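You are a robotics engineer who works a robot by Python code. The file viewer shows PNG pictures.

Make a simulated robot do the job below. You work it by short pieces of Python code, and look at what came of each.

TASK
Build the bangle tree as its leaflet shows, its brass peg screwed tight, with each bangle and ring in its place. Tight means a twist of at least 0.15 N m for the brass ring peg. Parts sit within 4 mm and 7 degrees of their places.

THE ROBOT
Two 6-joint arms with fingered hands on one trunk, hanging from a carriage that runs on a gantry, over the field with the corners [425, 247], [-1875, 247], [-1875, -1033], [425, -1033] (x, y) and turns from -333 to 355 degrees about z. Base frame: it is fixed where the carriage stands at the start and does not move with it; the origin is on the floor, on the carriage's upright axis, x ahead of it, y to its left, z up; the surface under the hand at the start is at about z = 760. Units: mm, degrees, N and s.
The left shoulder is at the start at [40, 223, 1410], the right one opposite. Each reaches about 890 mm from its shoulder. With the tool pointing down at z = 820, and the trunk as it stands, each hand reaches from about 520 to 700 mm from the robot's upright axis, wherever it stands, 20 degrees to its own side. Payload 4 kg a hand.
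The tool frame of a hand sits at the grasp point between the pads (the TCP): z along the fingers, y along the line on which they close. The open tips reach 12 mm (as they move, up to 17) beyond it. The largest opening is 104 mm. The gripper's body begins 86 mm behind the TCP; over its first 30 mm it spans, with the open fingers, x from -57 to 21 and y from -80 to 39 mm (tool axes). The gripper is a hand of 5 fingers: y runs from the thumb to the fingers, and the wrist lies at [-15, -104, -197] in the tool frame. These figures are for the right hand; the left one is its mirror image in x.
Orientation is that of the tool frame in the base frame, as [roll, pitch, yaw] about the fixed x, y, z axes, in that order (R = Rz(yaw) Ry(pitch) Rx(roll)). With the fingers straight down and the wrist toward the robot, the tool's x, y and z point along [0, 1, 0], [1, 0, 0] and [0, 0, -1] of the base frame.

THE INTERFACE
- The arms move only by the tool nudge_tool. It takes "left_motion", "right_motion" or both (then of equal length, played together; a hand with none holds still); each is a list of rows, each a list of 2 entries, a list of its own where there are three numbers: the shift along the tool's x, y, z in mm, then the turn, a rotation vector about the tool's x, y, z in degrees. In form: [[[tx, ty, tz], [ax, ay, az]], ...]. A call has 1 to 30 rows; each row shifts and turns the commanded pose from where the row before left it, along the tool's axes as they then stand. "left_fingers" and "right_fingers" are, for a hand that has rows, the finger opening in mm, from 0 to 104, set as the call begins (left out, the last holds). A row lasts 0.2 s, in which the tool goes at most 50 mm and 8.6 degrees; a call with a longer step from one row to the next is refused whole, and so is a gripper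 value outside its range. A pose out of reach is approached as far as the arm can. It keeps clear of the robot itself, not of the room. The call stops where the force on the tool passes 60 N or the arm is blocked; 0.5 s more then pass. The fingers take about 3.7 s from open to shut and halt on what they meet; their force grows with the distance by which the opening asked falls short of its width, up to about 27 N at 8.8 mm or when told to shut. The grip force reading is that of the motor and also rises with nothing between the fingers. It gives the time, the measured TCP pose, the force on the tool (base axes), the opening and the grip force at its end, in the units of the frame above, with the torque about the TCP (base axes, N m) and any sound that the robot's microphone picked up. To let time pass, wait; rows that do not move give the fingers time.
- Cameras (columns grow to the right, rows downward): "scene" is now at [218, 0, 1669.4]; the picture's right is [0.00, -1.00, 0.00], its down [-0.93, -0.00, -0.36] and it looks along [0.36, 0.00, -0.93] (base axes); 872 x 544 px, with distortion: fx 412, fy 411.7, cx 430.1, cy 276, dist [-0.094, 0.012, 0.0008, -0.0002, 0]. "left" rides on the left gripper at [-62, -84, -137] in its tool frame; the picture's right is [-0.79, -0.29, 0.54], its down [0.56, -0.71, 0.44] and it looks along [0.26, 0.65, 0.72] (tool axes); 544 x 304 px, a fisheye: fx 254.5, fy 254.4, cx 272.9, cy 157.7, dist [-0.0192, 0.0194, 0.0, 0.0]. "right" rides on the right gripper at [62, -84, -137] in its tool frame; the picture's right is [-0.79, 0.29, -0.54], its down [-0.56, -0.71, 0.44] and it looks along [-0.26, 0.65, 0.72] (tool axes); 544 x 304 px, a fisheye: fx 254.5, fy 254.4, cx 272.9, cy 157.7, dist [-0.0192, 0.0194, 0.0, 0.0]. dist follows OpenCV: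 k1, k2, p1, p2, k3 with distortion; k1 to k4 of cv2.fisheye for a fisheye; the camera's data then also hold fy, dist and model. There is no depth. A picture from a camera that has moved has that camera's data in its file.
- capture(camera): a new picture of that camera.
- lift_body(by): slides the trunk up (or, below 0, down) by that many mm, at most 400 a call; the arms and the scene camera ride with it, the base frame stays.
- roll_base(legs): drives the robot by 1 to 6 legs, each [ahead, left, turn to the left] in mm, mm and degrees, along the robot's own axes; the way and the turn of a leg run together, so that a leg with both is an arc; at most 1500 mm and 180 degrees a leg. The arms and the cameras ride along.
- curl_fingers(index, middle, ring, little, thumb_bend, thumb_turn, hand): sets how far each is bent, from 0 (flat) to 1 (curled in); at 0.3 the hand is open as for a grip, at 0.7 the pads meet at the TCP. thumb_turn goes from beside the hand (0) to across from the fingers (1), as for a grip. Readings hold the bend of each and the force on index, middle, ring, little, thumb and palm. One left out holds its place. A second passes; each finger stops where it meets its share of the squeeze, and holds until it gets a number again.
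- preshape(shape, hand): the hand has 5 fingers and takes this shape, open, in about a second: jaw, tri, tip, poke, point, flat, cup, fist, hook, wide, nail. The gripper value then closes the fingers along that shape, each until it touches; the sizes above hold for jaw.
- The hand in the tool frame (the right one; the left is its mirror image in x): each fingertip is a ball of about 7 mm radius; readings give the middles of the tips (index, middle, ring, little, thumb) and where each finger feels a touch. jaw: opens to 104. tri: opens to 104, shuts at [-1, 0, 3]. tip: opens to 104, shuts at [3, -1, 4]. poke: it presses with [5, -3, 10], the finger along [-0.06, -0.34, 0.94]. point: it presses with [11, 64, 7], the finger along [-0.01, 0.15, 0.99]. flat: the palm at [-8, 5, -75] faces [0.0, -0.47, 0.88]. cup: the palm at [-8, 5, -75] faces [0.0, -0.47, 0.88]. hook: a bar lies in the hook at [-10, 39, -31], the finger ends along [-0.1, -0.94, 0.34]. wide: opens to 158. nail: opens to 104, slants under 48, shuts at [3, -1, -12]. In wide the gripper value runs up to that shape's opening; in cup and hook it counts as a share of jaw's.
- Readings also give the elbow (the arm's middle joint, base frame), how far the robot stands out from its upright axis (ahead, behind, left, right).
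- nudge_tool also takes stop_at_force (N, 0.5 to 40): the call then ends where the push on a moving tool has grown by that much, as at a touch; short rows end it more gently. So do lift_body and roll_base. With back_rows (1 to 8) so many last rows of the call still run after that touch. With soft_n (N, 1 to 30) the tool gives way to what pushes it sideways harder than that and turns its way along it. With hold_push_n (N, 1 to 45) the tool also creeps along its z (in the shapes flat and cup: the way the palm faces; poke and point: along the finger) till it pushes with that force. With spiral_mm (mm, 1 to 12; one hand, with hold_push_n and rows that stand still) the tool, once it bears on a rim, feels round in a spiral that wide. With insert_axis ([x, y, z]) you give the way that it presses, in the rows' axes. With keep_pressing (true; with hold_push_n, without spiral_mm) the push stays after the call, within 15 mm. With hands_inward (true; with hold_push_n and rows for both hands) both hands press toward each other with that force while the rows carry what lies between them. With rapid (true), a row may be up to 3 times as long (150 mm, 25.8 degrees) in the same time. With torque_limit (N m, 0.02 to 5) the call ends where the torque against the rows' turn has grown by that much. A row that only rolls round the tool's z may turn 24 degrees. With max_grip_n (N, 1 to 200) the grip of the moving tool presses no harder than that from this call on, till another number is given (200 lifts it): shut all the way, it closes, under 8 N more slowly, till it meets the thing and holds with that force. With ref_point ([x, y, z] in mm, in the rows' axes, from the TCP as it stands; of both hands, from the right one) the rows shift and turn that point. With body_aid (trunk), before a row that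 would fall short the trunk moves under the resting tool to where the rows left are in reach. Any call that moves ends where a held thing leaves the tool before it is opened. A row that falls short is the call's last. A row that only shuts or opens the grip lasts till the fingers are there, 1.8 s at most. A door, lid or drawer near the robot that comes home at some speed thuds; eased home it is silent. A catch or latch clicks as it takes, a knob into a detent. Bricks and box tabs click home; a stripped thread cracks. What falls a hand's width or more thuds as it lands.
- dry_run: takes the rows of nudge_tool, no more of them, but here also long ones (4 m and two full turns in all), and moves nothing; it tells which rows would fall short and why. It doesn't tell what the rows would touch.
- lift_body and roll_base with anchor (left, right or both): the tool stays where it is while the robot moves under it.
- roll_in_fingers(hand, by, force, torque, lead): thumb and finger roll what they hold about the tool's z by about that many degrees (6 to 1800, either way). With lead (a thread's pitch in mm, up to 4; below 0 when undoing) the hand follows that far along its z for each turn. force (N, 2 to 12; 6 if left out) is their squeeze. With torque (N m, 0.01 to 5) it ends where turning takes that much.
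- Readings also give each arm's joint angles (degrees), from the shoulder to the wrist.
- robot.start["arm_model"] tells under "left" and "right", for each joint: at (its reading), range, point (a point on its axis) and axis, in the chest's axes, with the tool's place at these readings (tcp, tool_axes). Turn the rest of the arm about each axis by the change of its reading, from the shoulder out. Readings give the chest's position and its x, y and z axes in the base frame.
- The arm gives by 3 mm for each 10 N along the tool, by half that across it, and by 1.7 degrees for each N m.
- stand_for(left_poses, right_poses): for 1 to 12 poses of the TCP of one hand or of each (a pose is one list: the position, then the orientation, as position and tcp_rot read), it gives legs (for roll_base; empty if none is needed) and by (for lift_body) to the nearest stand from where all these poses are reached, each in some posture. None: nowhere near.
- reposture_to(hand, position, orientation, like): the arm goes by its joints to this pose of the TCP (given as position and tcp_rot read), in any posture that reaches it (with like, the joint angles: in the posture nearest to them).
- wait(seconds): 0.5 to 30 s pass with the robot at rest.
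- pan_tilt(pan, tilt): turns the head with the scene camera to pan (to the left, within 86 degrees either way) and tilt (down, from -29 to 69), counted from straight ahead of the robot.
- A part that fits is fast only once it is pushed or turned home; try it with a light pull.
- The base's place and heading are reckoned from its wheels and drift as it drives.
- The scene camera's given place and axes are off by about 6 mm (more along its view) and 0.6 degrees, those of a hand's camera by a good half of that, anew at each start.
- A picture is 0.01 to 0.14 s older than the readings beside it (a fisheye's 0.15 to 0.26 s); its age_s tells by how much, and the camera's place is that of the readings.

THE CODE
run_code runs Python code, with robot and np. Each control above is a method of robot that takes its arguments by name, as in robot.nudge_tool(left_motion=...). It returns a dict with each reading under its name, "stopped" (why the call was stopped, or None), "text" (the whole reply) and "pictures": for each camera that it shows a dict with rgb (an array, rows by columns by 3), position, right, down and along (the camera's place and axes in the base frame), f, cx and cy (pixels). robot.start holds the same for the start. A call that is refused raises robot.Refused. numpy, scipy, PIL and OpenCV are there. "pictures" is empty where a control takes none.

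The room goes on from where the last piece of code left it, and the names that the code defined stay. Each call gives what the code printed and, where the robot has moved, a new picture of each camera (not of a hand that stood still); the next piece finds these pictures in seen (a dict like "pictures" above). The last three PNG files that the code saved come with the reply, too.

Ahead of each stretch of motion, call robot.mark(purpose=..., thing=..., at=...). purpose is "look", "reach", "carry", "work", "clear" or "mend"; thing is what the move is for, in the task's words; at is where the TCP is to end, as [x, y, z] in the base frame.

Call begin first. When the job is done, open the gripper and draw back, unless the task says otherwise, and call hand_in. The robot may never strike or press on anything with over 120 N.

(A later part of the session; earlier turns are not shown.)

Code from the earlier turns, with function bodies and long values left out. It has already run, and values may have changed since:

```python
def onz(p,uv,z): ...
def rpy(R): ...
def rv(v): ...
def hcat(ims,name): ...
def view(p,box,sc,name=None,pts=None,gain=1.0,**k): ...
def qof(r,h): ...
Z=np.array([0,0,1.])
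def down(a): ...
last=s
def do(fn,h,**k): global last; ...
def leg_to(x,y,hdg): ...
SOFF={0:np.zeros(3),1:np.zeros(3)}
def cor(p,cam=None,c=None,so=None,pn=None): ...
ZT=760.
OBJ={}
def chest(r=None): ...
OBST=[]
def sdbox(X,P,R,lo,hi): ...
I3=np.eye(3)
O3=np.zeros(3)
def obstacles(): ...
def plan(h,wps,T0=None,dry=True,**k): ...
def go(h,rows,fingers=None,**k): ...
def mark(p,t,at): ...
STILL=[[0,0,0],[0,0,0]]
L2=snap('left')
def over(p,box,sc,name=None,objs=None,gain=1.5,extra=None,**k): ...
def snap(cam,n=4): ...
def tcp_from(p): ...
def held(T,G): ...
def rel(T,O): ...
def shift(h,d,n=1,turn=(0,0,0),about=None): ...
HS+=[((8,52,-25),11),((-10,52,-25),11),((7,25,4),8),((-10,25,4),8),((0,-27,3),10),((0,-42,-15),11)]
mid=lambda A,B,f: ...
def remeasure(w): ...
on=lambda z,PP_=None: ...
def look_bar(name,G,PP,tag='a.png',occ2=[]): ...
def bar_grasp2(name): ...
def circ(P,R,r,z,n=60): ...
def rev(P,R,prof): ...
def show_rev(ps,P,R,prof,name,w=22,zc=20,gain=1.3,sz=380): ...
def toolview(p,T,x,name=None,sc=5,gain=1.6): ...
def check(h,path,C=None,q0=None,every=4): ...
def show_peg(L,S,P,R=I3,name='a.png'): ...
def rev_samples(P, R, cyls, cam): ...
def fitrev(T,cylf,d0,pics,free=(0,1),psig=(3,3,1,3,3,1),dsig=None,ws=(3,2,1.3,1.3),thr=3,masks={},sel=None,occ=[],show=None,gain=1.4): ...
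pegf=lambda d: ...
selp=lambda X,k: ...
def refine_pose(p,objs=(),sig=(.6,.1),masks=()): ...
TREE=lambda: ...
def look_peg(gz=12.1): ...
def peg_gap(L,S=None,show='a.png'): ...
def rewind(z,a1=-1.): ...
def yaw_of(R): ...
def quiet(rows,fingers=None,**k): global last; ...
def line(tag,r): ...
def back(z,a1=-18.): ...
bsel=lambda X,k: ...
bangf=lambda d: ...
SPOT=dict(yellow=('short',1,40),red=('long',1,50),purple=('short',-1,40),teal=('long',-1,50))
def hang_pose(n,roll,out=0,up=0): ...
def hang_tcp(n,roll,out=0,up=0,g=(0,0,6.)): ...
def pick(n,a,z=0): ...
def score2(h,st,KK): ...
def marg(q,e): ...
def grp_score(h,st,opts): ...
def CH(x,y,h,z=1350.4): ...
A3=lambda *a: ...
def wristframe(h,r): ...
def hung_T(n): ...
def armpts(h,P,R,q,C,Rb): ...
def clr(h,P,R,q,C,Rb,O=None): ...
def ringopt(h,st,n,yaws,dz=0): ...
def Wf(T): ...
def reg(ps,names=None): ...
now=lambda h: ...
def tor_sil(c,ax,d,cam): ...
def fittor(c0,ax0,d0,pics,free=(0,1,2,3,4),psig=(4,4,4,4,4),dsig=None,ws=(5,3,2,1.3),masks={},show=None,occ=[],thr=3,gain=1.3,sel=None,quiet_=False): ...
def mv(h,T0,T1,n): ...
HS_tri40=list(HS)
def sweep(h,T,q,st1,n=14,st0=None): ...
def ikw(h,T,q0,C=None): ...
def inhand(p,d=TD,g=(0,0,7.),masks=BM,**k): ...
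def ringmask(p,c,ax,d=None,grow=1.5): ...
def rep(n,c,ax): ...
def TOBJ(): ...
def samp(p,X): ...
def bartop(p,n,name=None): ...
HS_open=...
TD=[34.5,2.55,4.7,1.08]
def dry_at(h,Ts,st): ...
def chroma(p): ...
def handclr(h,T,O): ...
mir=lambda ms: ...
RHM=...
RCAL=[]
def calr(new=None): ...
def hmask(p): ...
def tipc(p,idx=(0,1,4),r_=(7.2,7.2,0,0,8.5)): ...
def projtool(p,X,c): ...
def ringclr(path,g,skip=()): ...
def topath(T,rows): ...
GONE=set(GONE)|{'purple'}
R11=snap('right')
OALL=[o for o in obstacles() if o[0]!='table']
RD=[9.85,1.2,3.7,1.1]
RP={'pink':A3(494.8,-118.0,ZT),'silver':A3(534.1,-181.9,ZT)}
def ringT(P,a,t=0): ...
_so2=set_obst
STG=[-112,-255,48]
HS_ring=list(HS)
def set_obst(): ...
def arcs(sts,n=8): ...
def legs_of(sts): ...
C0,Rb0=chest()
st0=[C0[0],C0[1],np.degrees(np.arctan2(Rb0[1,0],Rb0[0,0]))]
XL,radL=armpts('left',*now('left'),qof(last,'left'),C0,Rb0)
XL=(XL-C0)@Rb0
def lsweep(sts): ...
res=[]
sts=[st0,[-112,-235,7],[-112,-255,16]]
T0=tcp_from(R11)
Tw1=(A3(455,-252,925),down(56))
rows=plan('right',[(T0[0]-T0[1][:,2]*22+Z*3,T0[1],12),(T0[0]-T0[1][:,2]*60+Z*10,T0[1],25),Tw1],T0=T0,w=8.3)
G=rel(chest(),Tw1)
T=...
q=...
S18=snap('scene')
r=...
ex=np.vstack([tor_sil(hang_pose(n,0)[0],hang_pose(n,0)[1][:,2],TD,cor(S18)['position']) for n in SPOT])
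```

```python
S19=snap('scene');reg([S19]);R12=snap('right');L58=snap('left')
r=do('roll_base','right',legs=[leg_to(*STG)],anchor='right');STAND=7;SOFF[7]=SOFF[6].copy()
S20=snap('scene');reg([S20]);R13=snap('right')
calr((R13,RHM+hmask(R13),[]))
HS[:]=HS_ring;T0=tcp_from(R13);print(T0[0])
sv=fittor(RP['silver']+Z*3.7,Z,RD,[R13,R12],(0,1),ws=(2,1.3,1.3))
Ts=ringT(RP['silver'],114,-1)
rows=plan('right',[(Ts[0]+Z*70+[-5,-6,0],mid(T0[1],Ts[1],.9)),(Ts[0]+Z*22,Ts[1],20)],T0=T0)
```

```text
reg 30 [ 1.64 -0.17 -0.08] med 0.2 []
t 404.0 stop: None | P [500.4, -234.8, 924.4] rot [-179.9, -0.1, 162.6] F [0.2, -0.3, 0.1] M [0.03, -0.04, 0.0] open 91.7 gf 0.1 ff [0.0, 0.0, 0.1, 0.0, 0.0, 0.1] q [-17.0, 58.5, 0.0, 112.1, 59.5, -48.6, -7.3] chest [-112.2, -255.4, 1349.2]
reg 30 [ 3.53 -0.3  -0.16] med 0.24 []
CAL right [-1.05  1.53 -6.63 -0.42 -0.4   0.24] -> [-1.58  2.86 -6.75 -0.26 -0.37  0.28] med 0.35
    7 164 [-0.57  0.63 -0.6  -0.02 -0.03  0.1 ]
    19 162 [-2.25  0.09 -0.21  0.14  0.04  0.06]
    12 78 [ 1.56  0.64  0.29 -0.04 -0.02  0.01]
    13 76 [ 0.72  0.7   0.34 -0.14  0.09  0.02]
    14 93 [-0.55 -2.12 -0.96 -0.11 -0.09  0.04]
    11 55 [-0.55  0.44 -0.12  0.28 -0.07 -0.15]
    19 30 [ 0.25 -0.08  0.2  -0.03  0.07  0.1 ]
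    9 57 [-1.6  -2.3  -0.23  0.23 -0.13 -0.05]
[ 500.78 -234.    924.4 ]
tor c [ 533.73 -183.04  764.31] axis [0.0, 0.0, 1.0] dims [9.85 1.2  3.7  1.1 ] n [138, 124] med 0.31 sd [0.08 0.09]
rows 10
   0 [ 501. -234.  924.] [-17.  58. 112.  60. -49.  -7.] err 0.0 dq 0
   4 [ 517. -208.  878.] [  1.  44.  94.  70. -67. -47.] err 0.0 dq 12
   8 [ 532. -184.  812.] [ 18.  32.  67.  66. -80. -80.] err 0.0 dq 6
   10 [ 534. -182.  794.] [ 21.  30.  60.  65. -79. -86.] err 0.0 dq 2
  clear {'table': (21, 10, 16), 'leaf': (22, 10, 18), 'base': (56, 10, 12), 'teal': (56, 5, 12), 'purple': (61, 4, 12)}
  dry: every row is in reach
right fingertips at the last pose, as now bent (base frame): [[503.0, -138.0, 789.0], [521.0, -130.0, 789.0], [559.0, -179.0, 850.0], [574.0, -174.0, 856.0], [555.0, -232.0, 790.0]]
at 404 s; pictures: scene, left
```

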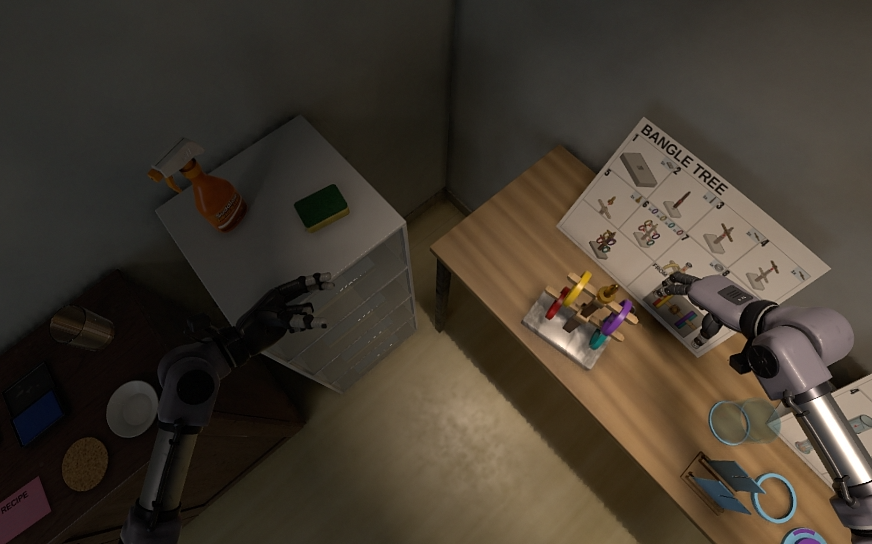

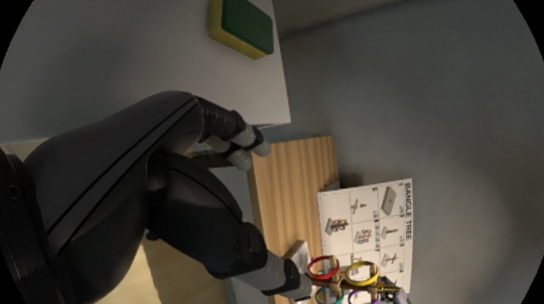

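```python
r=go('right',rows+[STILL]*2,36);print(r['right_fingertips'])
RCAL.pop();SOFF[7]=A3(1.,.3,-.05)
R14=snap('right');S21=snap('scene')
RHM3=[[(544,118),(485,145),(440,112),(345,88),(300,108),(270,140),(255,175),(250,200),(245,235),(262,256),(300,275),(330,304),(544,304)]]
refine_pose(R14,TOBJ()+[('base',OBJ['base'],TREE())],sig=(2,.3),masks=RHM3+hmask(R14))
sv=fittor(RP['silver']+Z*3.7,Z,RD,[R14],(0,1),ws=(3,2,1.3,1.3),masks={0:RHM3})
over(R14,(0,0,544,304),2.8,'a.png',gain=1.8,ticks=20,extra=np.vstack([tipc(R14),tor_sil(sv[0],Z,RD,cor(R14)['position'])]))
view(R14,(200,140,320,260),7,'b.png',gain=2.2)
```

```text
t 406.4 stop: None | P [533.2, -182.1, 794.6] rot [-179.9, 1.0, -156.1] F [-0.7, 0.0, 0.0] M [0.01, 0.01, 0.02] open 34.9 gf 0.1 ff [0.0, 0.1, 0.1, 0.0, 0.0, 0.0] q [21.0, 30.1, 0.0, 60.4, 64.8, -79.1, -85.6] chest [-112.3, -255.3, 1349.2]
   extra {'left_mean force': [0.26, -0.47, 0.19], 'right_mean force': [-0.18, -0.16, -0.43], "right joints allow a turn about the tool's z of": [220.0, -30.0]}
[[8.2, 25.0, 3.6], [-9.4, 25.1, 3.4], [-25.8, -7.0, -54.8], [-41.7, -8.7, -61.1], [0.4, -26.0, 3.7]]
refined right 0 [ 0.86  0.6   0.17  0.47 -0.21 -0.  ] 0.49 [ 534.58 -181.09  794.35]
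tor c [ 534.74 -182.92  764.31] axis [0.0, 0.0, 1.0] dims [9.85 1.2  3.7  1.1 ] n [48] med 0.13 sd [0.1 0.1]
at 406 s; pictures: scene, right, a.png, b.png
```

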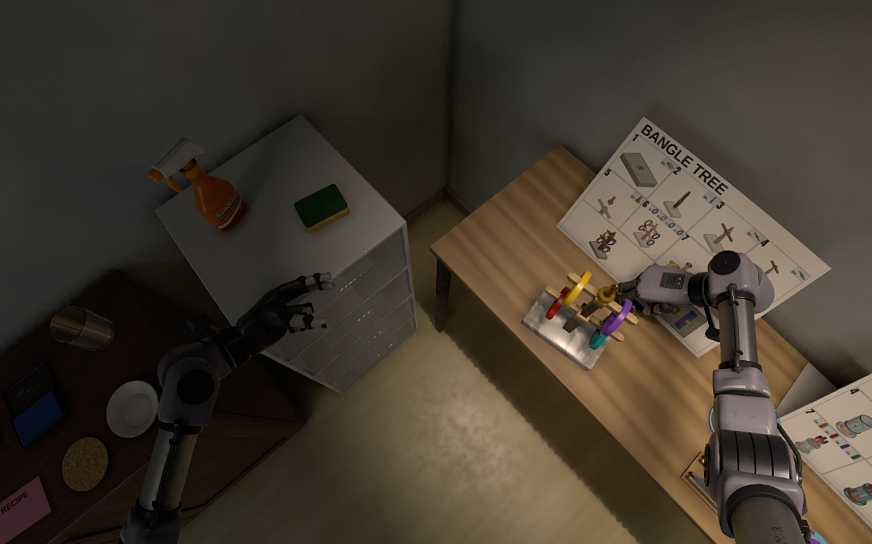

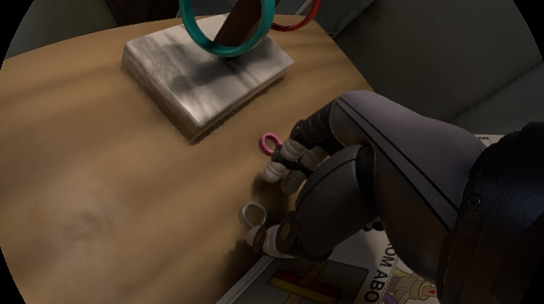

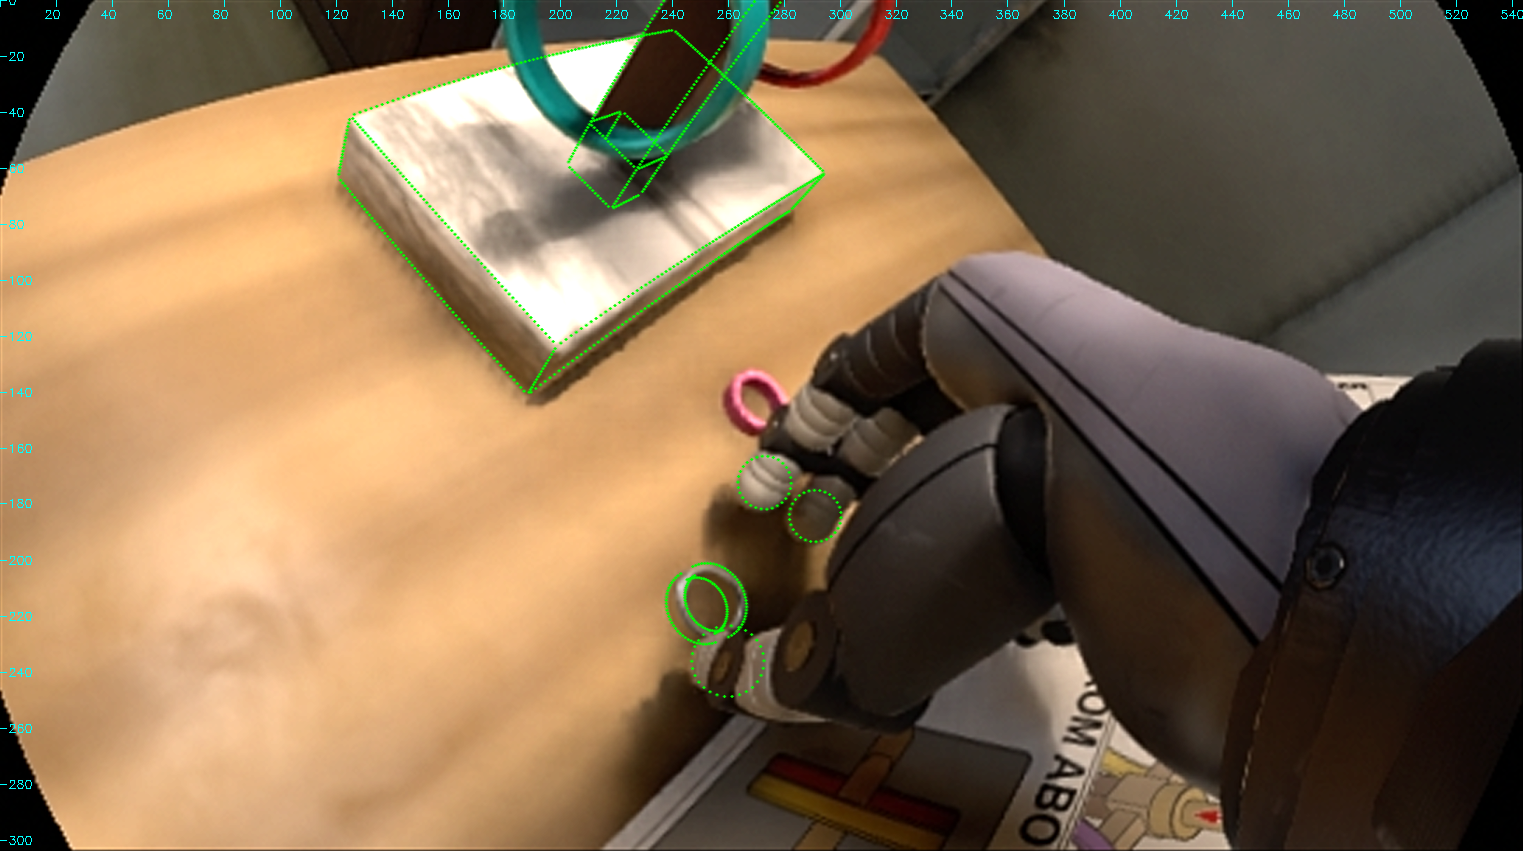

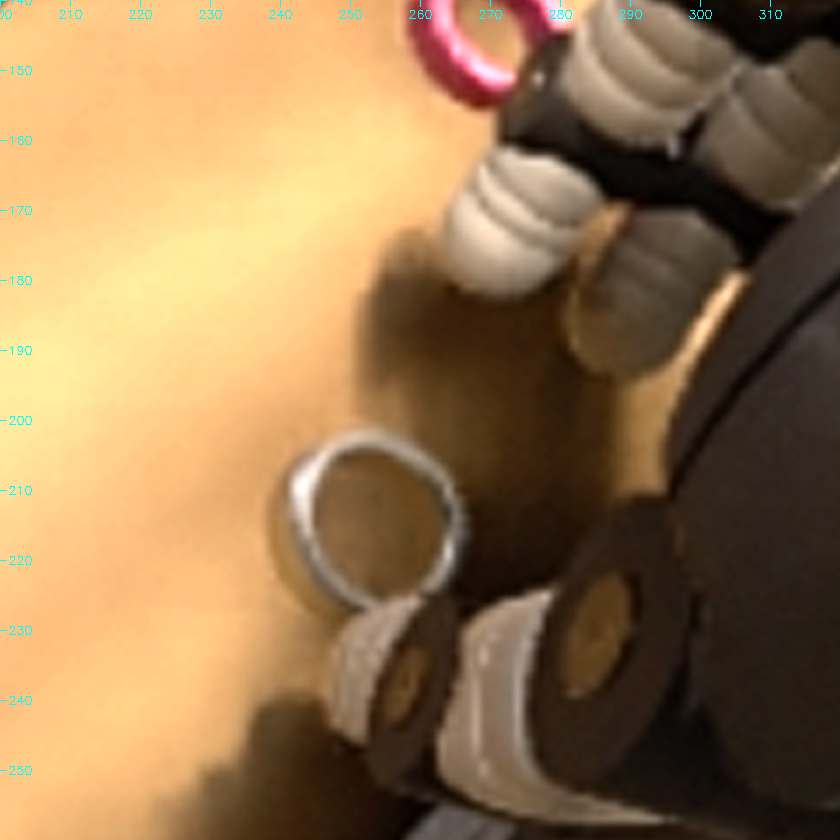

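```python
T0=tcp_from(R14);print(rpy(T0[1]))
R_=T0[1];P1=sv[0]-R_@A3(-.8,1,0);P1[2]=ZT+10.6
r=go('right',mv('right',T0,(P1+Z*8,R_),3)+mv('right',(P1+Z*8,R_),(P1,R_),4),stop_at_force=2.5);print(r['right_fingertips'])
R15=snap('right');view(R15,(210,140,330,260),7,'b.png',gain=2.2)
sv2=fittor(sv[0],Z,RD,[R15],(0,1),ws=(3,2,1.3,1.3),masks={0:[[(245,235),(252,224),(300,210),(300,260),(250,260)]]},show='a.png',gain=2.2);print(rel(tcp_from(R15),(sv2[0],I3))[0])
```

```text
[ 179.9     0.79 -155.86]
t 408.3 stop: stopped in row 7 (right hand): the force on the tool changed by as much as was asked; the commanded pose now lies on the row's line, as far along as the tool got | P [532.9, -186.3, 773.7] rot [-179.8, 1.2, -156.2] F [0.3, -0.2, 1.1] M [0.01, 0.01, -0.02] open 35.1 gf 0.1 ff [0.3, 0.0, 0.0, 0.0, 0.3, 0.0] q [22.7, 29.0, 0.0, 54.1, 64.4, -77.1, -90.1] chest [-112.2, -255.3, 1349.1]
   extra {"right joints allow a turn about the tool's z of": [210.0, -20.0], 'stopped in row 7 (right hand)': "the force on the tool changed by as much as was asked; the commanded pose now lies on the row's line, as far along as the tool got"}
[[8.2, 25.0, 3.6], [-9.4, 25.1, 3.4], [-25.8, -7.0, -54.8], [-41.7, -8.7, -61.1], [0.4, -26.0, 3.7]]
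tor c [ 534.97 -184.23  764.31] axis [0.0, 0.0, 1.0] dims [9.85 1.2  3.7  1.1 ] n [120] med 0.2 sd [0.08 0.07]
[-1.47  1.88  8.47]
at 408 s; pictures: scene, right, b.png, a.png
```

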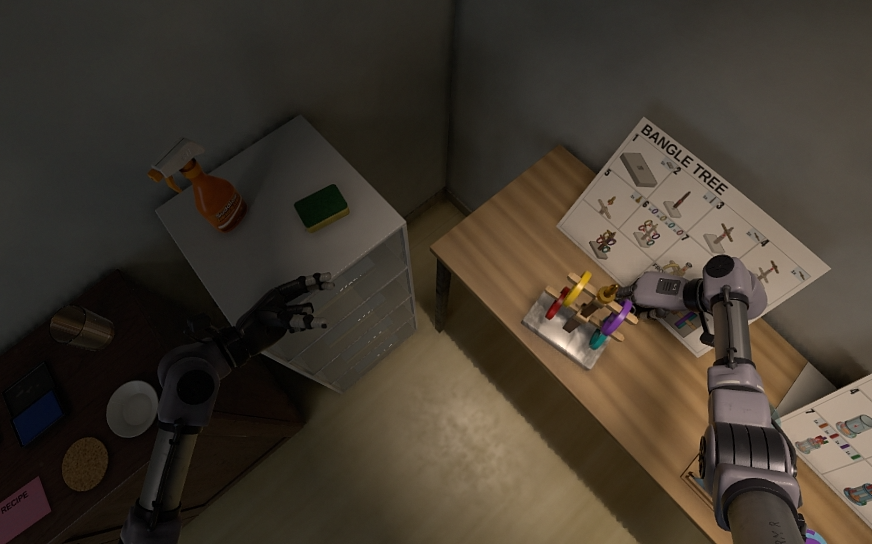

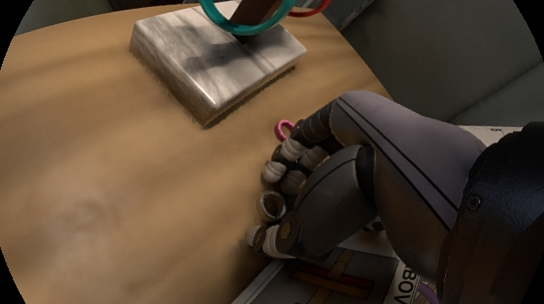

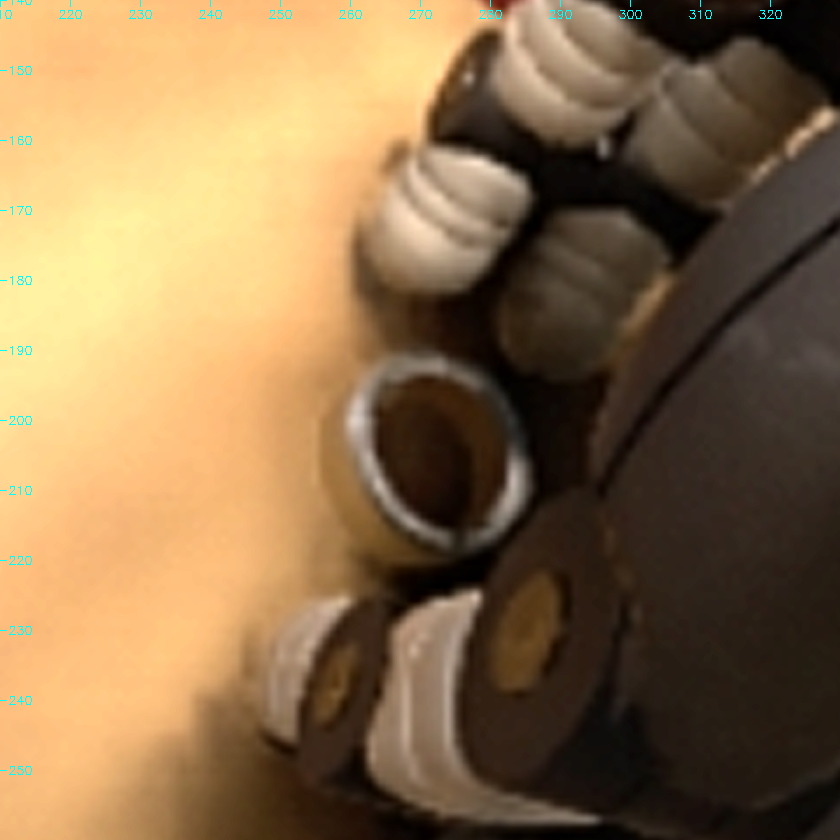

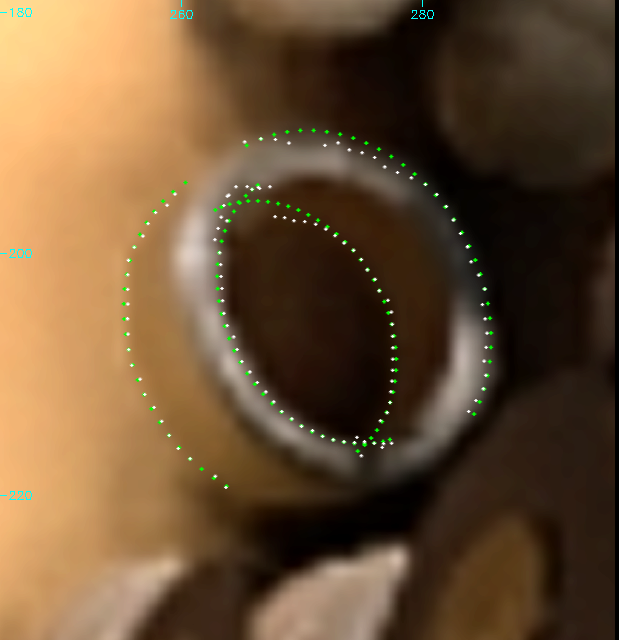

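```python
r=go('right',[STILL]*3,hold_push_n=3)
r=go('right',[STILL]*6,0,max_grip_n=6,hold_push_n=3);print(r['right_fingertips'])
R16=snap('right');view(R16,(210,140,330,260),7,'b.png',gain=2.2)
```

```text
t 409.4 stop: None | P [533.0, -185.9, 771.6] rot [-179.9, 1.1, -156.1] F [0.4, -1.2, 3.1] M [0.07, 0.06, 0.05] open 37.1 gf 0.1 ff [2.7, 0.0, 0.1, 0.1, 0.0, 0.0] q [22.9, 28.9, 0.0, 53.8, 64.3, -77.1, -90.3] chest [-112.2, -255.3, 1349.1]
   extra {'left_mean force': [-0.15, -0.22, -0.21], 'right_mean force': [-0.46, -0.61, 3.45], 'right_touch': [[11.9, 26.1, 11.6], None, None, None, None], "right joints allow a turn about the tool's z of": [210.0, -20.0]}
t 412.0 stop: None | P [532.9, -185.8, 772.1] rot [-179.9, 1.1, -156.3] F [-1.3, -0.6, 3.2] M [-0.01, 0.0, 0.0] open 12.6 gf 6.4 ff [4.5, 3.7, 0.0, 0.1, 6.2, 0.1] q [22.7, 29.0, 0.0, 54.1, 64.4, -77.1, -90.1] chest [-111.9, -255.0, 1349.8]
   extra {'left_mean force': [-0.03, 0.19, 0.09], 'right_mean force': [-0.55, 0.09, 3.03], 'right_touch': [[6.5, 10.7, 6.9], [-7.4, 8.1, 4.5], None, None, [-0.8, -10.8, 3.9]], "right joints allow a turn about the tool's z of": [210.0, -20.0]}
[[6.8, 14.0, 4.3], [-9.6, 11.3, 4.3], [-27.1, -4.6, -65.4], [-43.3, -7.7, -68.7], [-0.2, -17.4, 3.1]]
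at 412 s; pictures: scene, right, b.png
```

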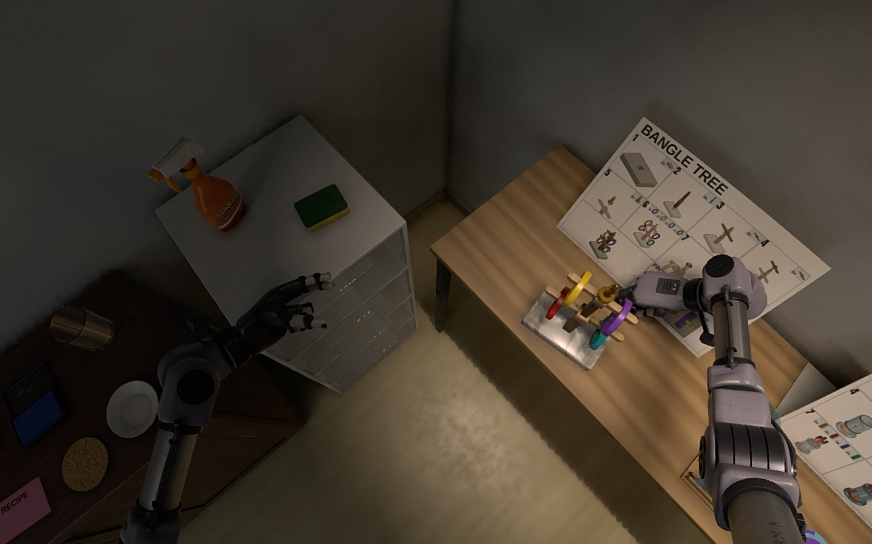

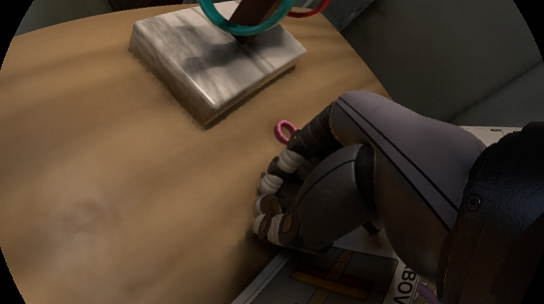

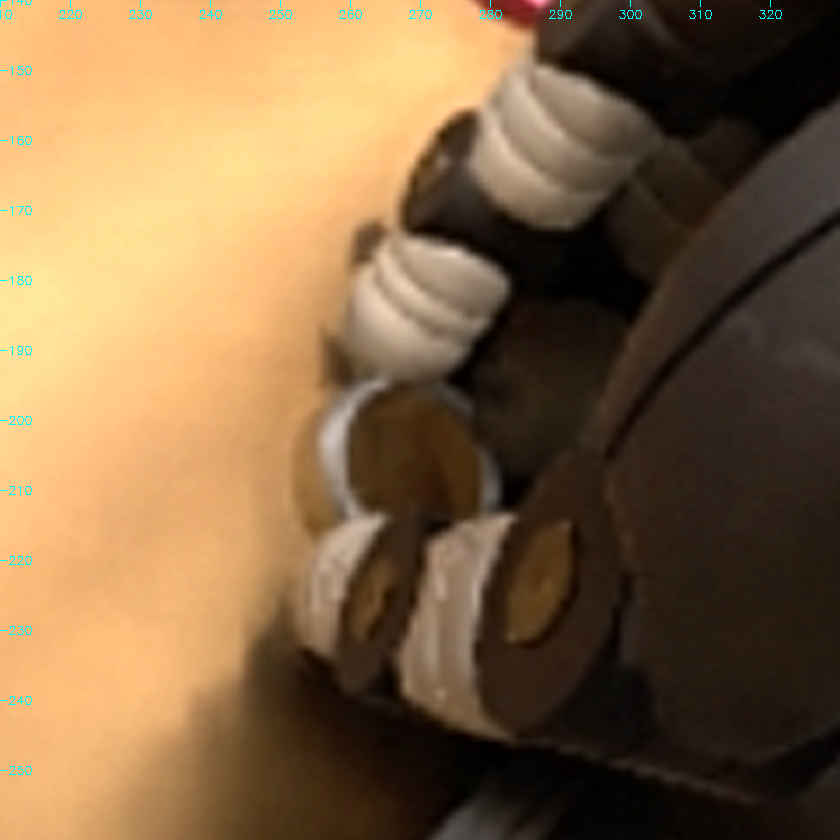

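```python
mark('carry','silver ring',[394.5,-113.4,1001])
r=go('right',shift('right',A3(-2,0,24),3)+[STILL]*2);print(r['right_fingertips'])
R17=snap('right');hcat([view(p,(230,160,310,250),9,gain=2.2) for p in (R16,R17)],'b.png')
```

```text
t 413.1 stop: None | P [530.4, -186.9, 795.7] rot [-179.8, 1.1, -156.3] F [-0.4, 0.2, 0.4] M [0.02, 0.01, 0.0] open 10.7 gf 6.6 ff [2.2, 1.7, 0.0, 0.0, 5.3, 0.0] q [19.2, 30.8, 0.0, 62.8, 65.7, -79.0, -84.6] chest [-112.0, -255.0, 1349.8]
   extra {'left_mean force': [-0.1, 0.22, 0.11], 'right_mean force': [-0.03, 0.03, 0.17], 'right_touch': [[2.5, 5.9, 4.5], [-6.4, 5.7, 8.6], None, None, [-2.5, -14.1, 10.0]], "right joints allow a turn about the tool's z of": [220.0, -30.0]}
[[6.0, 10.5, 4.0], [-9.4, 7.7, 2.7], [-27.1, -4.6, -65.4], [-42.9, -7.0, -69.8], [-0.4, -12.9, 2.8]]
at 413 s; pictures: scene, right, b.png
```

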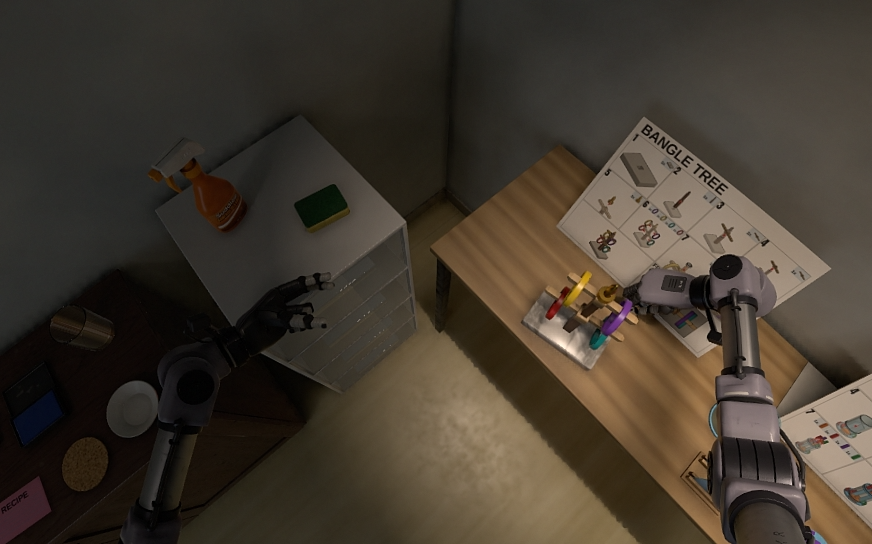

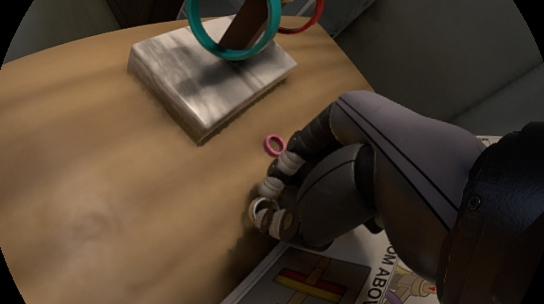

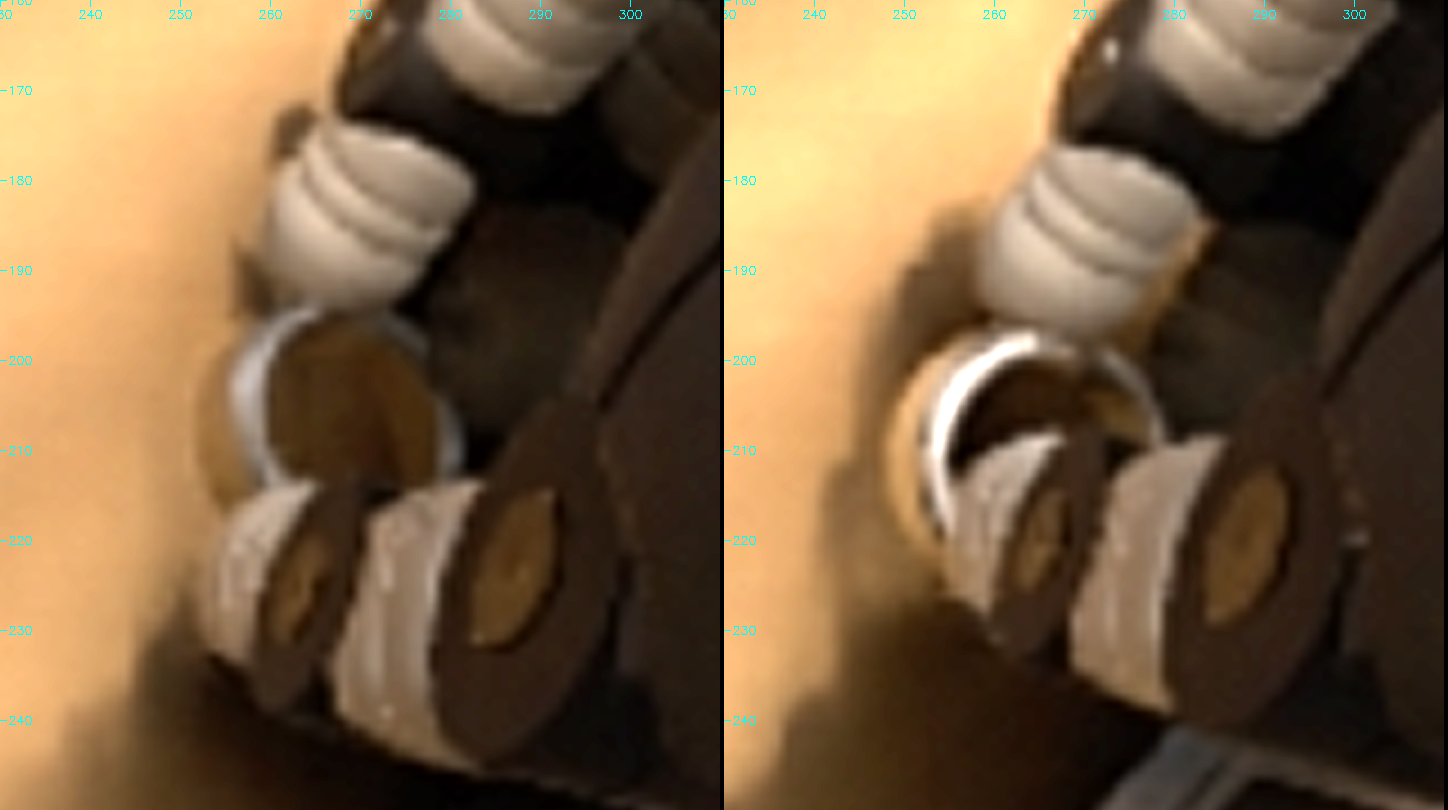

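```python
T=tcp_from(R17);tm=[[(254,218),(260,210),(270,207),(290,205),(290,245),(255,235)]]
for ax in ([0,.35,.93],[0,0,1],[0,.5,.86]):
    c,a_,_=fittor(T[0]+T[1]@A3(0,-3,11.5),T[1]@(np.array(ax)/np.linalg.norm(ax)),RD,[R17],masks={0:tm},psig=(1,1,1,8,8),ws=(2,1.3,1.3),show='a.png',gain=2.2,quiet_=True);print(T[1].T@(c-T[0]),T[1].T@a_,tor_sil(c,a_,RD,c+[500,0,0])[:,2].min()-ZT)
```

```text
[ 0.41 -3.1  12.15] [0.03 0.33 0.94] 15.699541242521377
[ 0.62 -3.63 11.45] [0.02 0.16 0.99] 18.043036558159883
[ 0.41 -3.1  12.17] [0.03 0.33 0.94] 15.680180809274134
at 413 s; pictures: a.png
```

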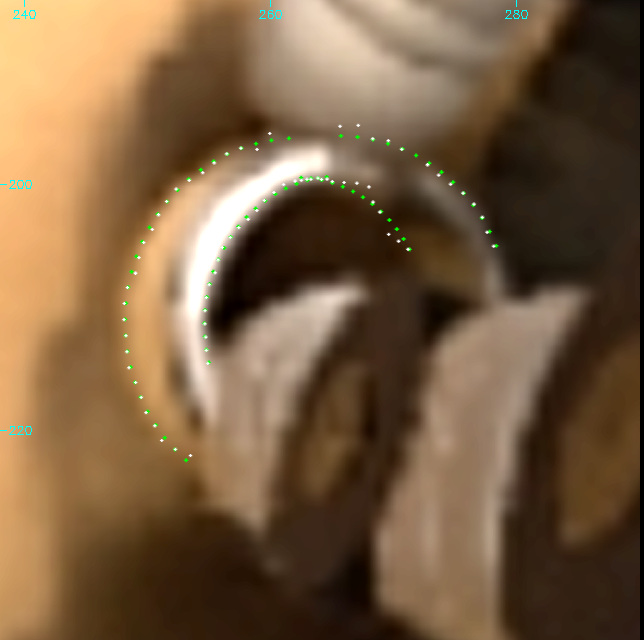

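```python
mark('mend','silver ring',[521,-187,781])
r=go('right',shift('right',A3(-10,0,-14.6),3),stop_at_force=2)
r=go('right',[STILL]*3,32)
R18=snap('right');view(R18,(210,140,330,260),7,'b.png',gain=2.2)
```

```text
t 414.2 stop: None | P [518.6, -185.6, 780.3] rot [-179.9, 1.1, -156.3] F [-0.3, -0.6, -0.2] M [0.01, -0.03, 0.05] open 10.7 gf 5.6 ff [2.3, 1.6, 0.1, 0.1, 5.1, 0.0] q [18.2, 29.7, 0.0, 62.5, 65.1, -77.6, -85.4] chest [-112.1, -255.1, 1349.8]
   extra {'right_touch': [[2.9, 6.7, 4.8], [-5.9, 5.9, 7.3], None, None, [-3.4, -13.7, 10.3]], "right joints allow a turn about the tool's z of": [220.0, -30.0]}
t 415.6 stop: None | P [519.1, -185.7, 780.5] rot [-179.9, 1.1, -156.3] F [-0.6, 0.2, 0.1] M [0.01, 0.02, -0.04] open 32.1 gf 0.0 ff [0.1, 0.0, 0.0, 0.1, 0.0, 0.0] q [18.2, 29.7, 0.0, 62.5, 65.1, -77.6, -85.3] chest [-112.0, -255.1, 1349.8]
   extra {'left_mean force': [-0.16, -0.3, -0.04], 'right_mean force': [-0.2, -0.08, 0.0], "right joints allow a turn about the tool's z of": [220.0, -30.0]}
at 416 s; pictures: scene, right, b.png
```

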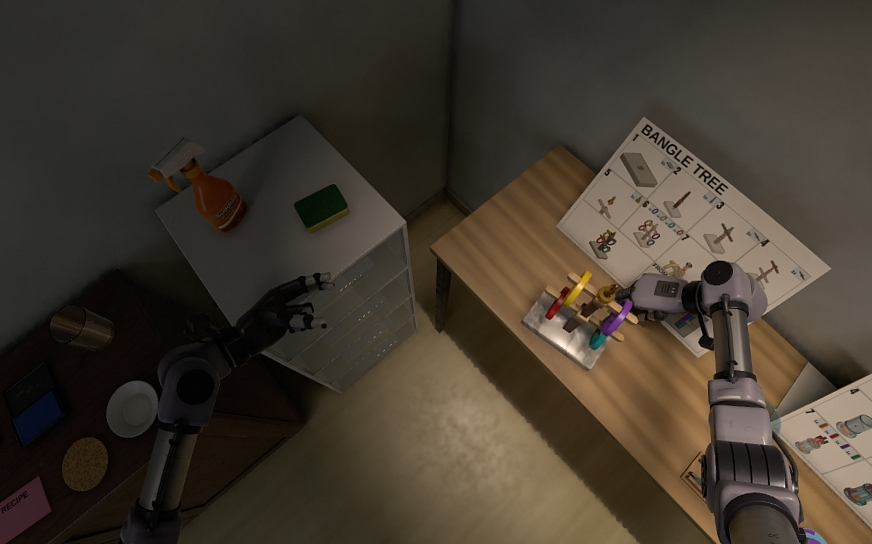

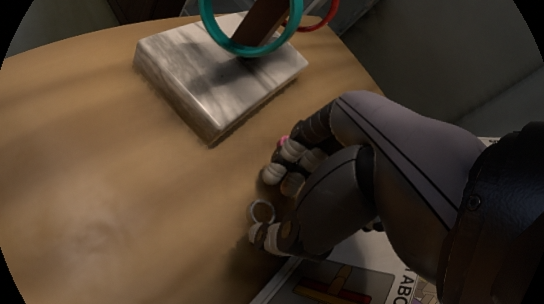

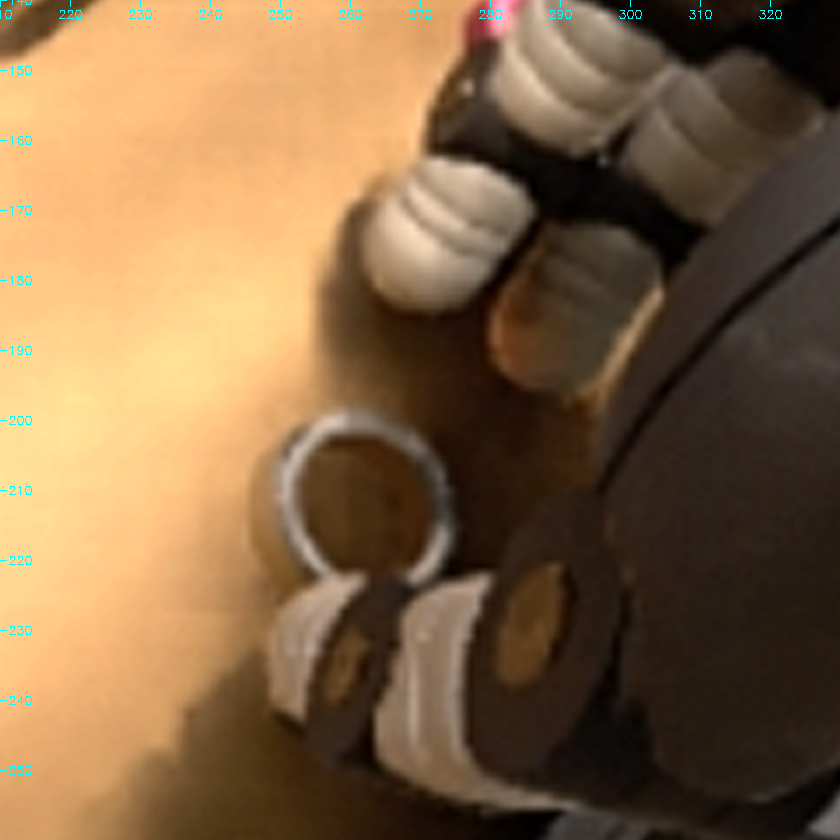

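```python
r=go('right',shift('right',A3(0,0,12),1))
r=do('preshape','right',shape='nail',hand='right');print(r['right_fingertips'])
r=go('right',[STILL]*4,32,max_grip_n=200);print(r['right_fingertips'],r['right_bend'])
R19=snap('right');S22=snap('scene');hcat([view(R19,(210,100,370,280),5,gain=2.2,ticks=20),view(S22,(620,255,720,355),7,gain=1.6,ticks=20)],'b.png')
```

```text
t 416.3 stop: None | P [520.9, -185.5, 794.0] rot [-179.8, 1.1, -156.3] F [0.2, -0.6, -0.5] M [0.0, 0.0, 0.0] open 32.1 gf 0.0 ff [0.0, 0.0, 0.0, 0.1, 0.0, 0.0] q [17.4, 30.6, 0.0, 65.4, 65.6, -78.6, -83.2] chest [-112.0, -255.0, 1349.8]
   extra {"right joints allow a turn about the tool's z of": [230.0, -40.0]}
t 417.2 stop: None | P [520.8, -185.3, 794.0] rot [-179.9, 1.1, -156.3] F [0.1, 0.4, -0.4] M [0.01, -0.02, 0.01] open 96.1 gf 0.0 ff [0.1, 0.1, 0.1, 0.0, 0.1, 0.0] q [17.4, 30.6, 0.0, 65.4, 65.6, -78.6, -83.3] chest [-112.0, -255.1, 1349.8]
[[9.8, 54.2, 4.4], [-10.0, -3.7, -42.8], [-25.9, -6.9, -55.1], [-42.6, -9.7, -61.4], [-0.3, -59.1, 1.9]]
t 419.6 stop: None | P [520.8, -185.3, 794.0] rot [-179.9, 1.1, -156.3] F [0.4, -0.3, -0.2] M [-0.01, 0.01, 0.01] open 32.0 gf 0.0 ff [0.0, 0.0, 0.1, 0.0, 0.1, 0.1] q [17.4, 30.6, 0.0, 65.4, 65.6, -78.6, -83.3] chest [-112.0, -255.1, 1349.8]
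   extra {'left_mean force': [-0.13, 0.16, 0.0], 'right_mean force': [0.26, -0.15, 0.04], "right joints allow a turn about the tool's z of": [230.0, -40.0]}
[[8.1, 21.9, -11.7], [-10.2, -4.3, -46.7], [-25.9, -6.9, -55.1], [-42.6, -9.7, -61.4], [0.3, -24.2, -13.0]] [0.7, 0.93, 0.95, 0.96, 0.5, 1.0]
at 420 s; pictures: scene, right, b.png
```

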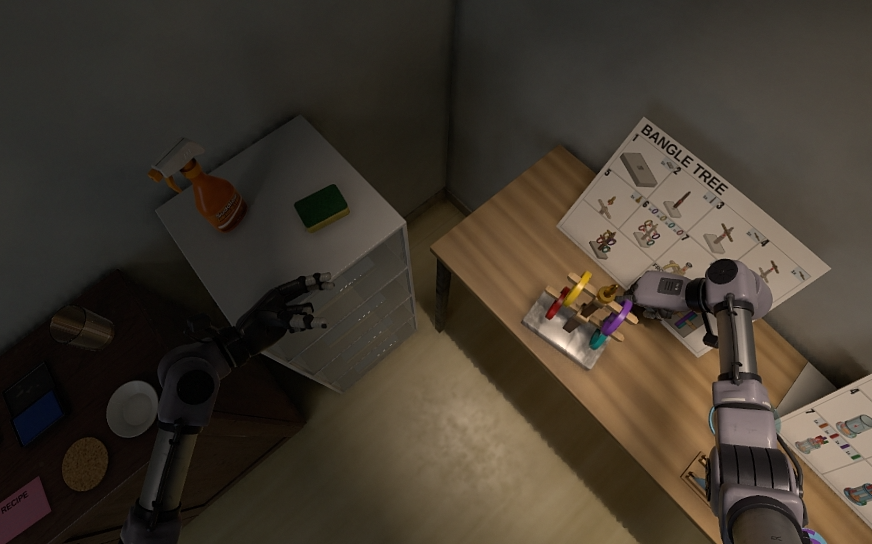

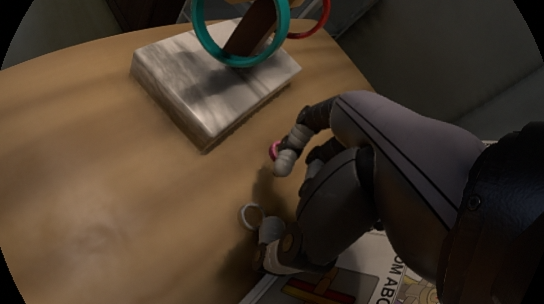

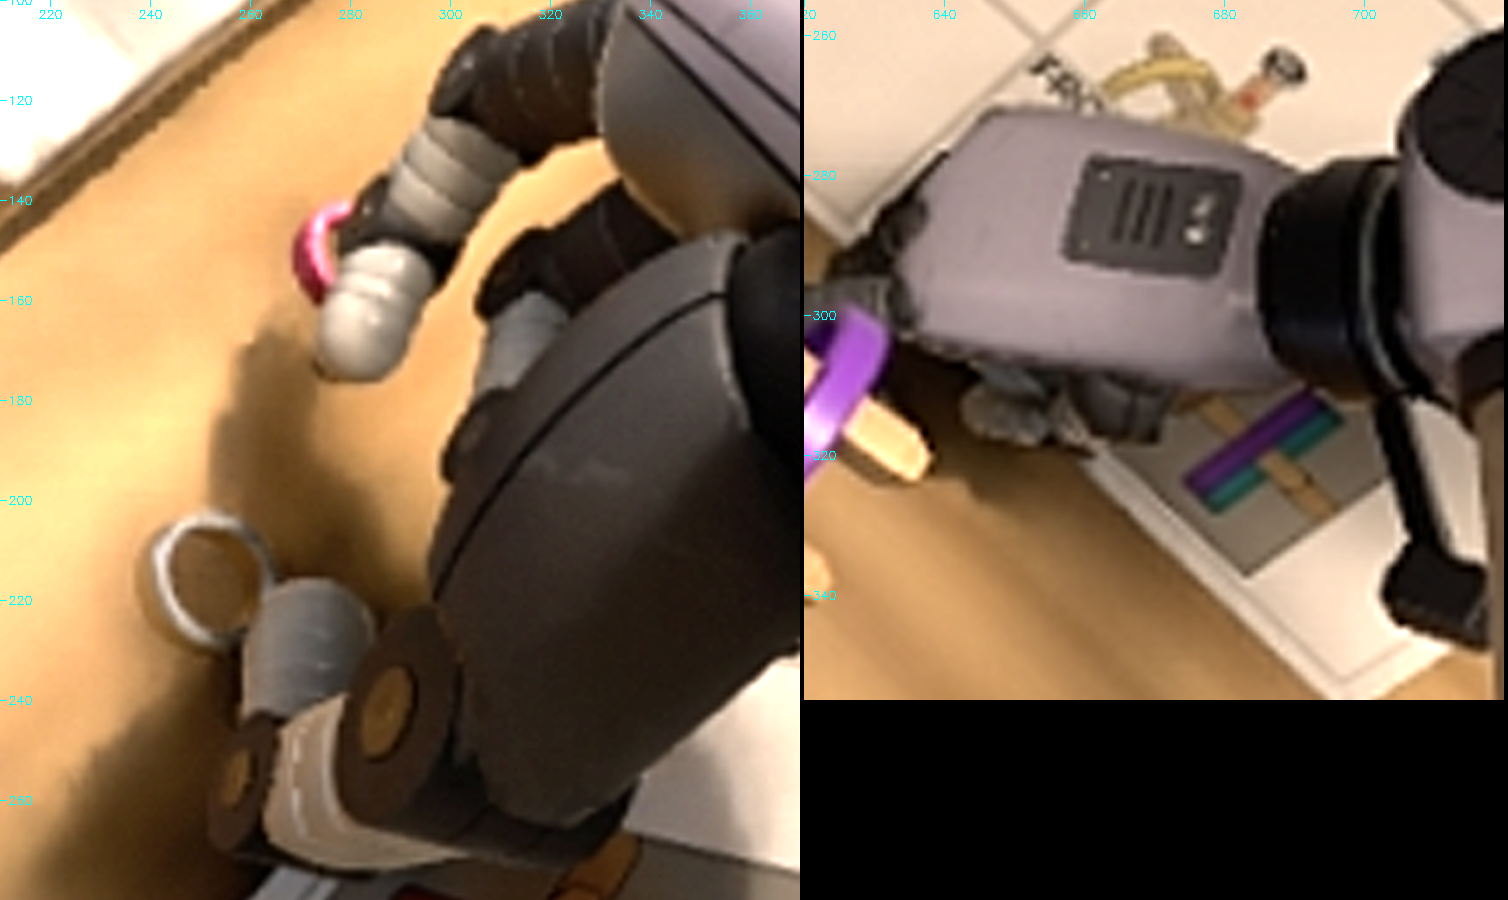

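```python
RHM4=[[(544,118),(485,145),(440,112),(345,88),(300,103),(275,140),(270,175),(295,185),(290,215),(262,213),(250,260),(300,280),(330,304),(544,304)]]
def refR(p): refine_pose(p,TOBJ()+[('base',OBJ['base'],TREE())],sig=(1.2,.25),masks=RHM4+hmask(p))
GONE=set(GONE)|{'silver'}
refR(R19);T0=tcp_from(R19)
c0=onz(cor(R19),np.array([[251.,217]]),ZT+3.7)[0]
sv=fittor(c0,Z,RD,[R19],(0,1),ws=(3,2,1.3,1.3),masks={0:RHM4});refR(R18);fittor(c0,Z,RD,[R18],(0,1),ws=(3,2,1.3,1.3),masks={0:[[(245,235),(252,222),(300,210),(300,260),(250,260)]]})
HS_nail=HS_tri40[:11]+[((0,-50,-40),13),((9,42,-36),10),((8,34,-20),8),((8,22,-12),7),((-10,22,-30),9),((0,-24,-13),8),((0,-45,-16),10),((-45,7,-40),9),((-29,17,-29),9),((-10,4,-31),8)];HS[:]=HS_nail
R_=T0[1];P1=sv[0]-R_@A3(3.9,-1.1,0);P1[2]=ZT-4.5+3
print(clr('right',P1-Z*3,R_,ikw('right',(P1,R_),qof(last,'right'))[0],*chest(),OALL),ikw('right',(P1,R_),qof(last,'right')))
r=go('right',mv('right',T0,(P1+Z*10,R_),4)+mv('right',(P1+Z*10,R_),(P1,R_),3)+[STILL],stop_at_force=2.5)
R20=snap('right');refR(R20);view(R20,(220,130,340,270),6,'b.png',gain=2.4)
sv2=fittor(sv[0],Z,RD,[R20],(0,1),ws=(3,2,1.3,1.3),masks={0:[[(300,170),(296,205),(285,222),(262,213),(250,260),(330,260),(330,170)]]},show='a.png',gain=2.4);print(rel(tcp_from(R20),(sv2[0],I3))[0])
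```

```text
refined right 1 [ 0.96 -0.16  1.09  0.37 -0.15 -0.25] 0.52 [ 521.77 -184.27  793.66]
tor c [ 522.14 -187.83  764.31] axis [0.0, 0.0, 1.0] dims [9.85 1.2  3.7  1.1 ] n [122] med 0.16 sd [0.07 0.07]
refined right 0 [-0.3  -0.25 -0.09  0.29  0.21 -0.17] 0.83 [ 520.37 -185.46  781.61]
tor c [ 522.   -188.74  764.31] axis [0.0, 0.0, 1.0] dims [9.85 1.2  3.7  1.1 ] n [86] med 0.26 sd [0.09 0.08]
(11, 'leaf', 18) (array([ 22.57,  27.97,  52.38,  64.04, -75.95, -91.76]), np.float64(0.0010628071368940372))
t 421.8 stop: None | P [521.8, -187.4, 760.1] rot [-179.9, 1.1, -156.3] F [0.3, -0.4, -0.8] M [-0.03, -0.01, 0.01] open 32.0 gf 0.1 ff [0.0, 0.0, 0.1, 0.0, 0.1, 0.0] q [21.5, 28.3, 0.0, 53.9, 64.3, -75.7, -90.8] chest [-112.0, -255.1, 1349.8]
   extra {"right joints allow a turn about the tool's z of": [210.0, -20.0]}
refined right 0 [-1.95  0.12  1.4   0.47  0.4   0.3 ] 0.59 [ 522.78 -186.49  758.69]
tor c [ 520.56 -190.27  764.31] axis [0.0, 0.0, 1.0] dims [9.85 1.2  3.7  1.1 ] n [107] med 0.21 sd [0.07 0.08]
[ 3.45 -2.52 -5.71]
at 422 s; pictures: scene, right, b.png, a.png
```

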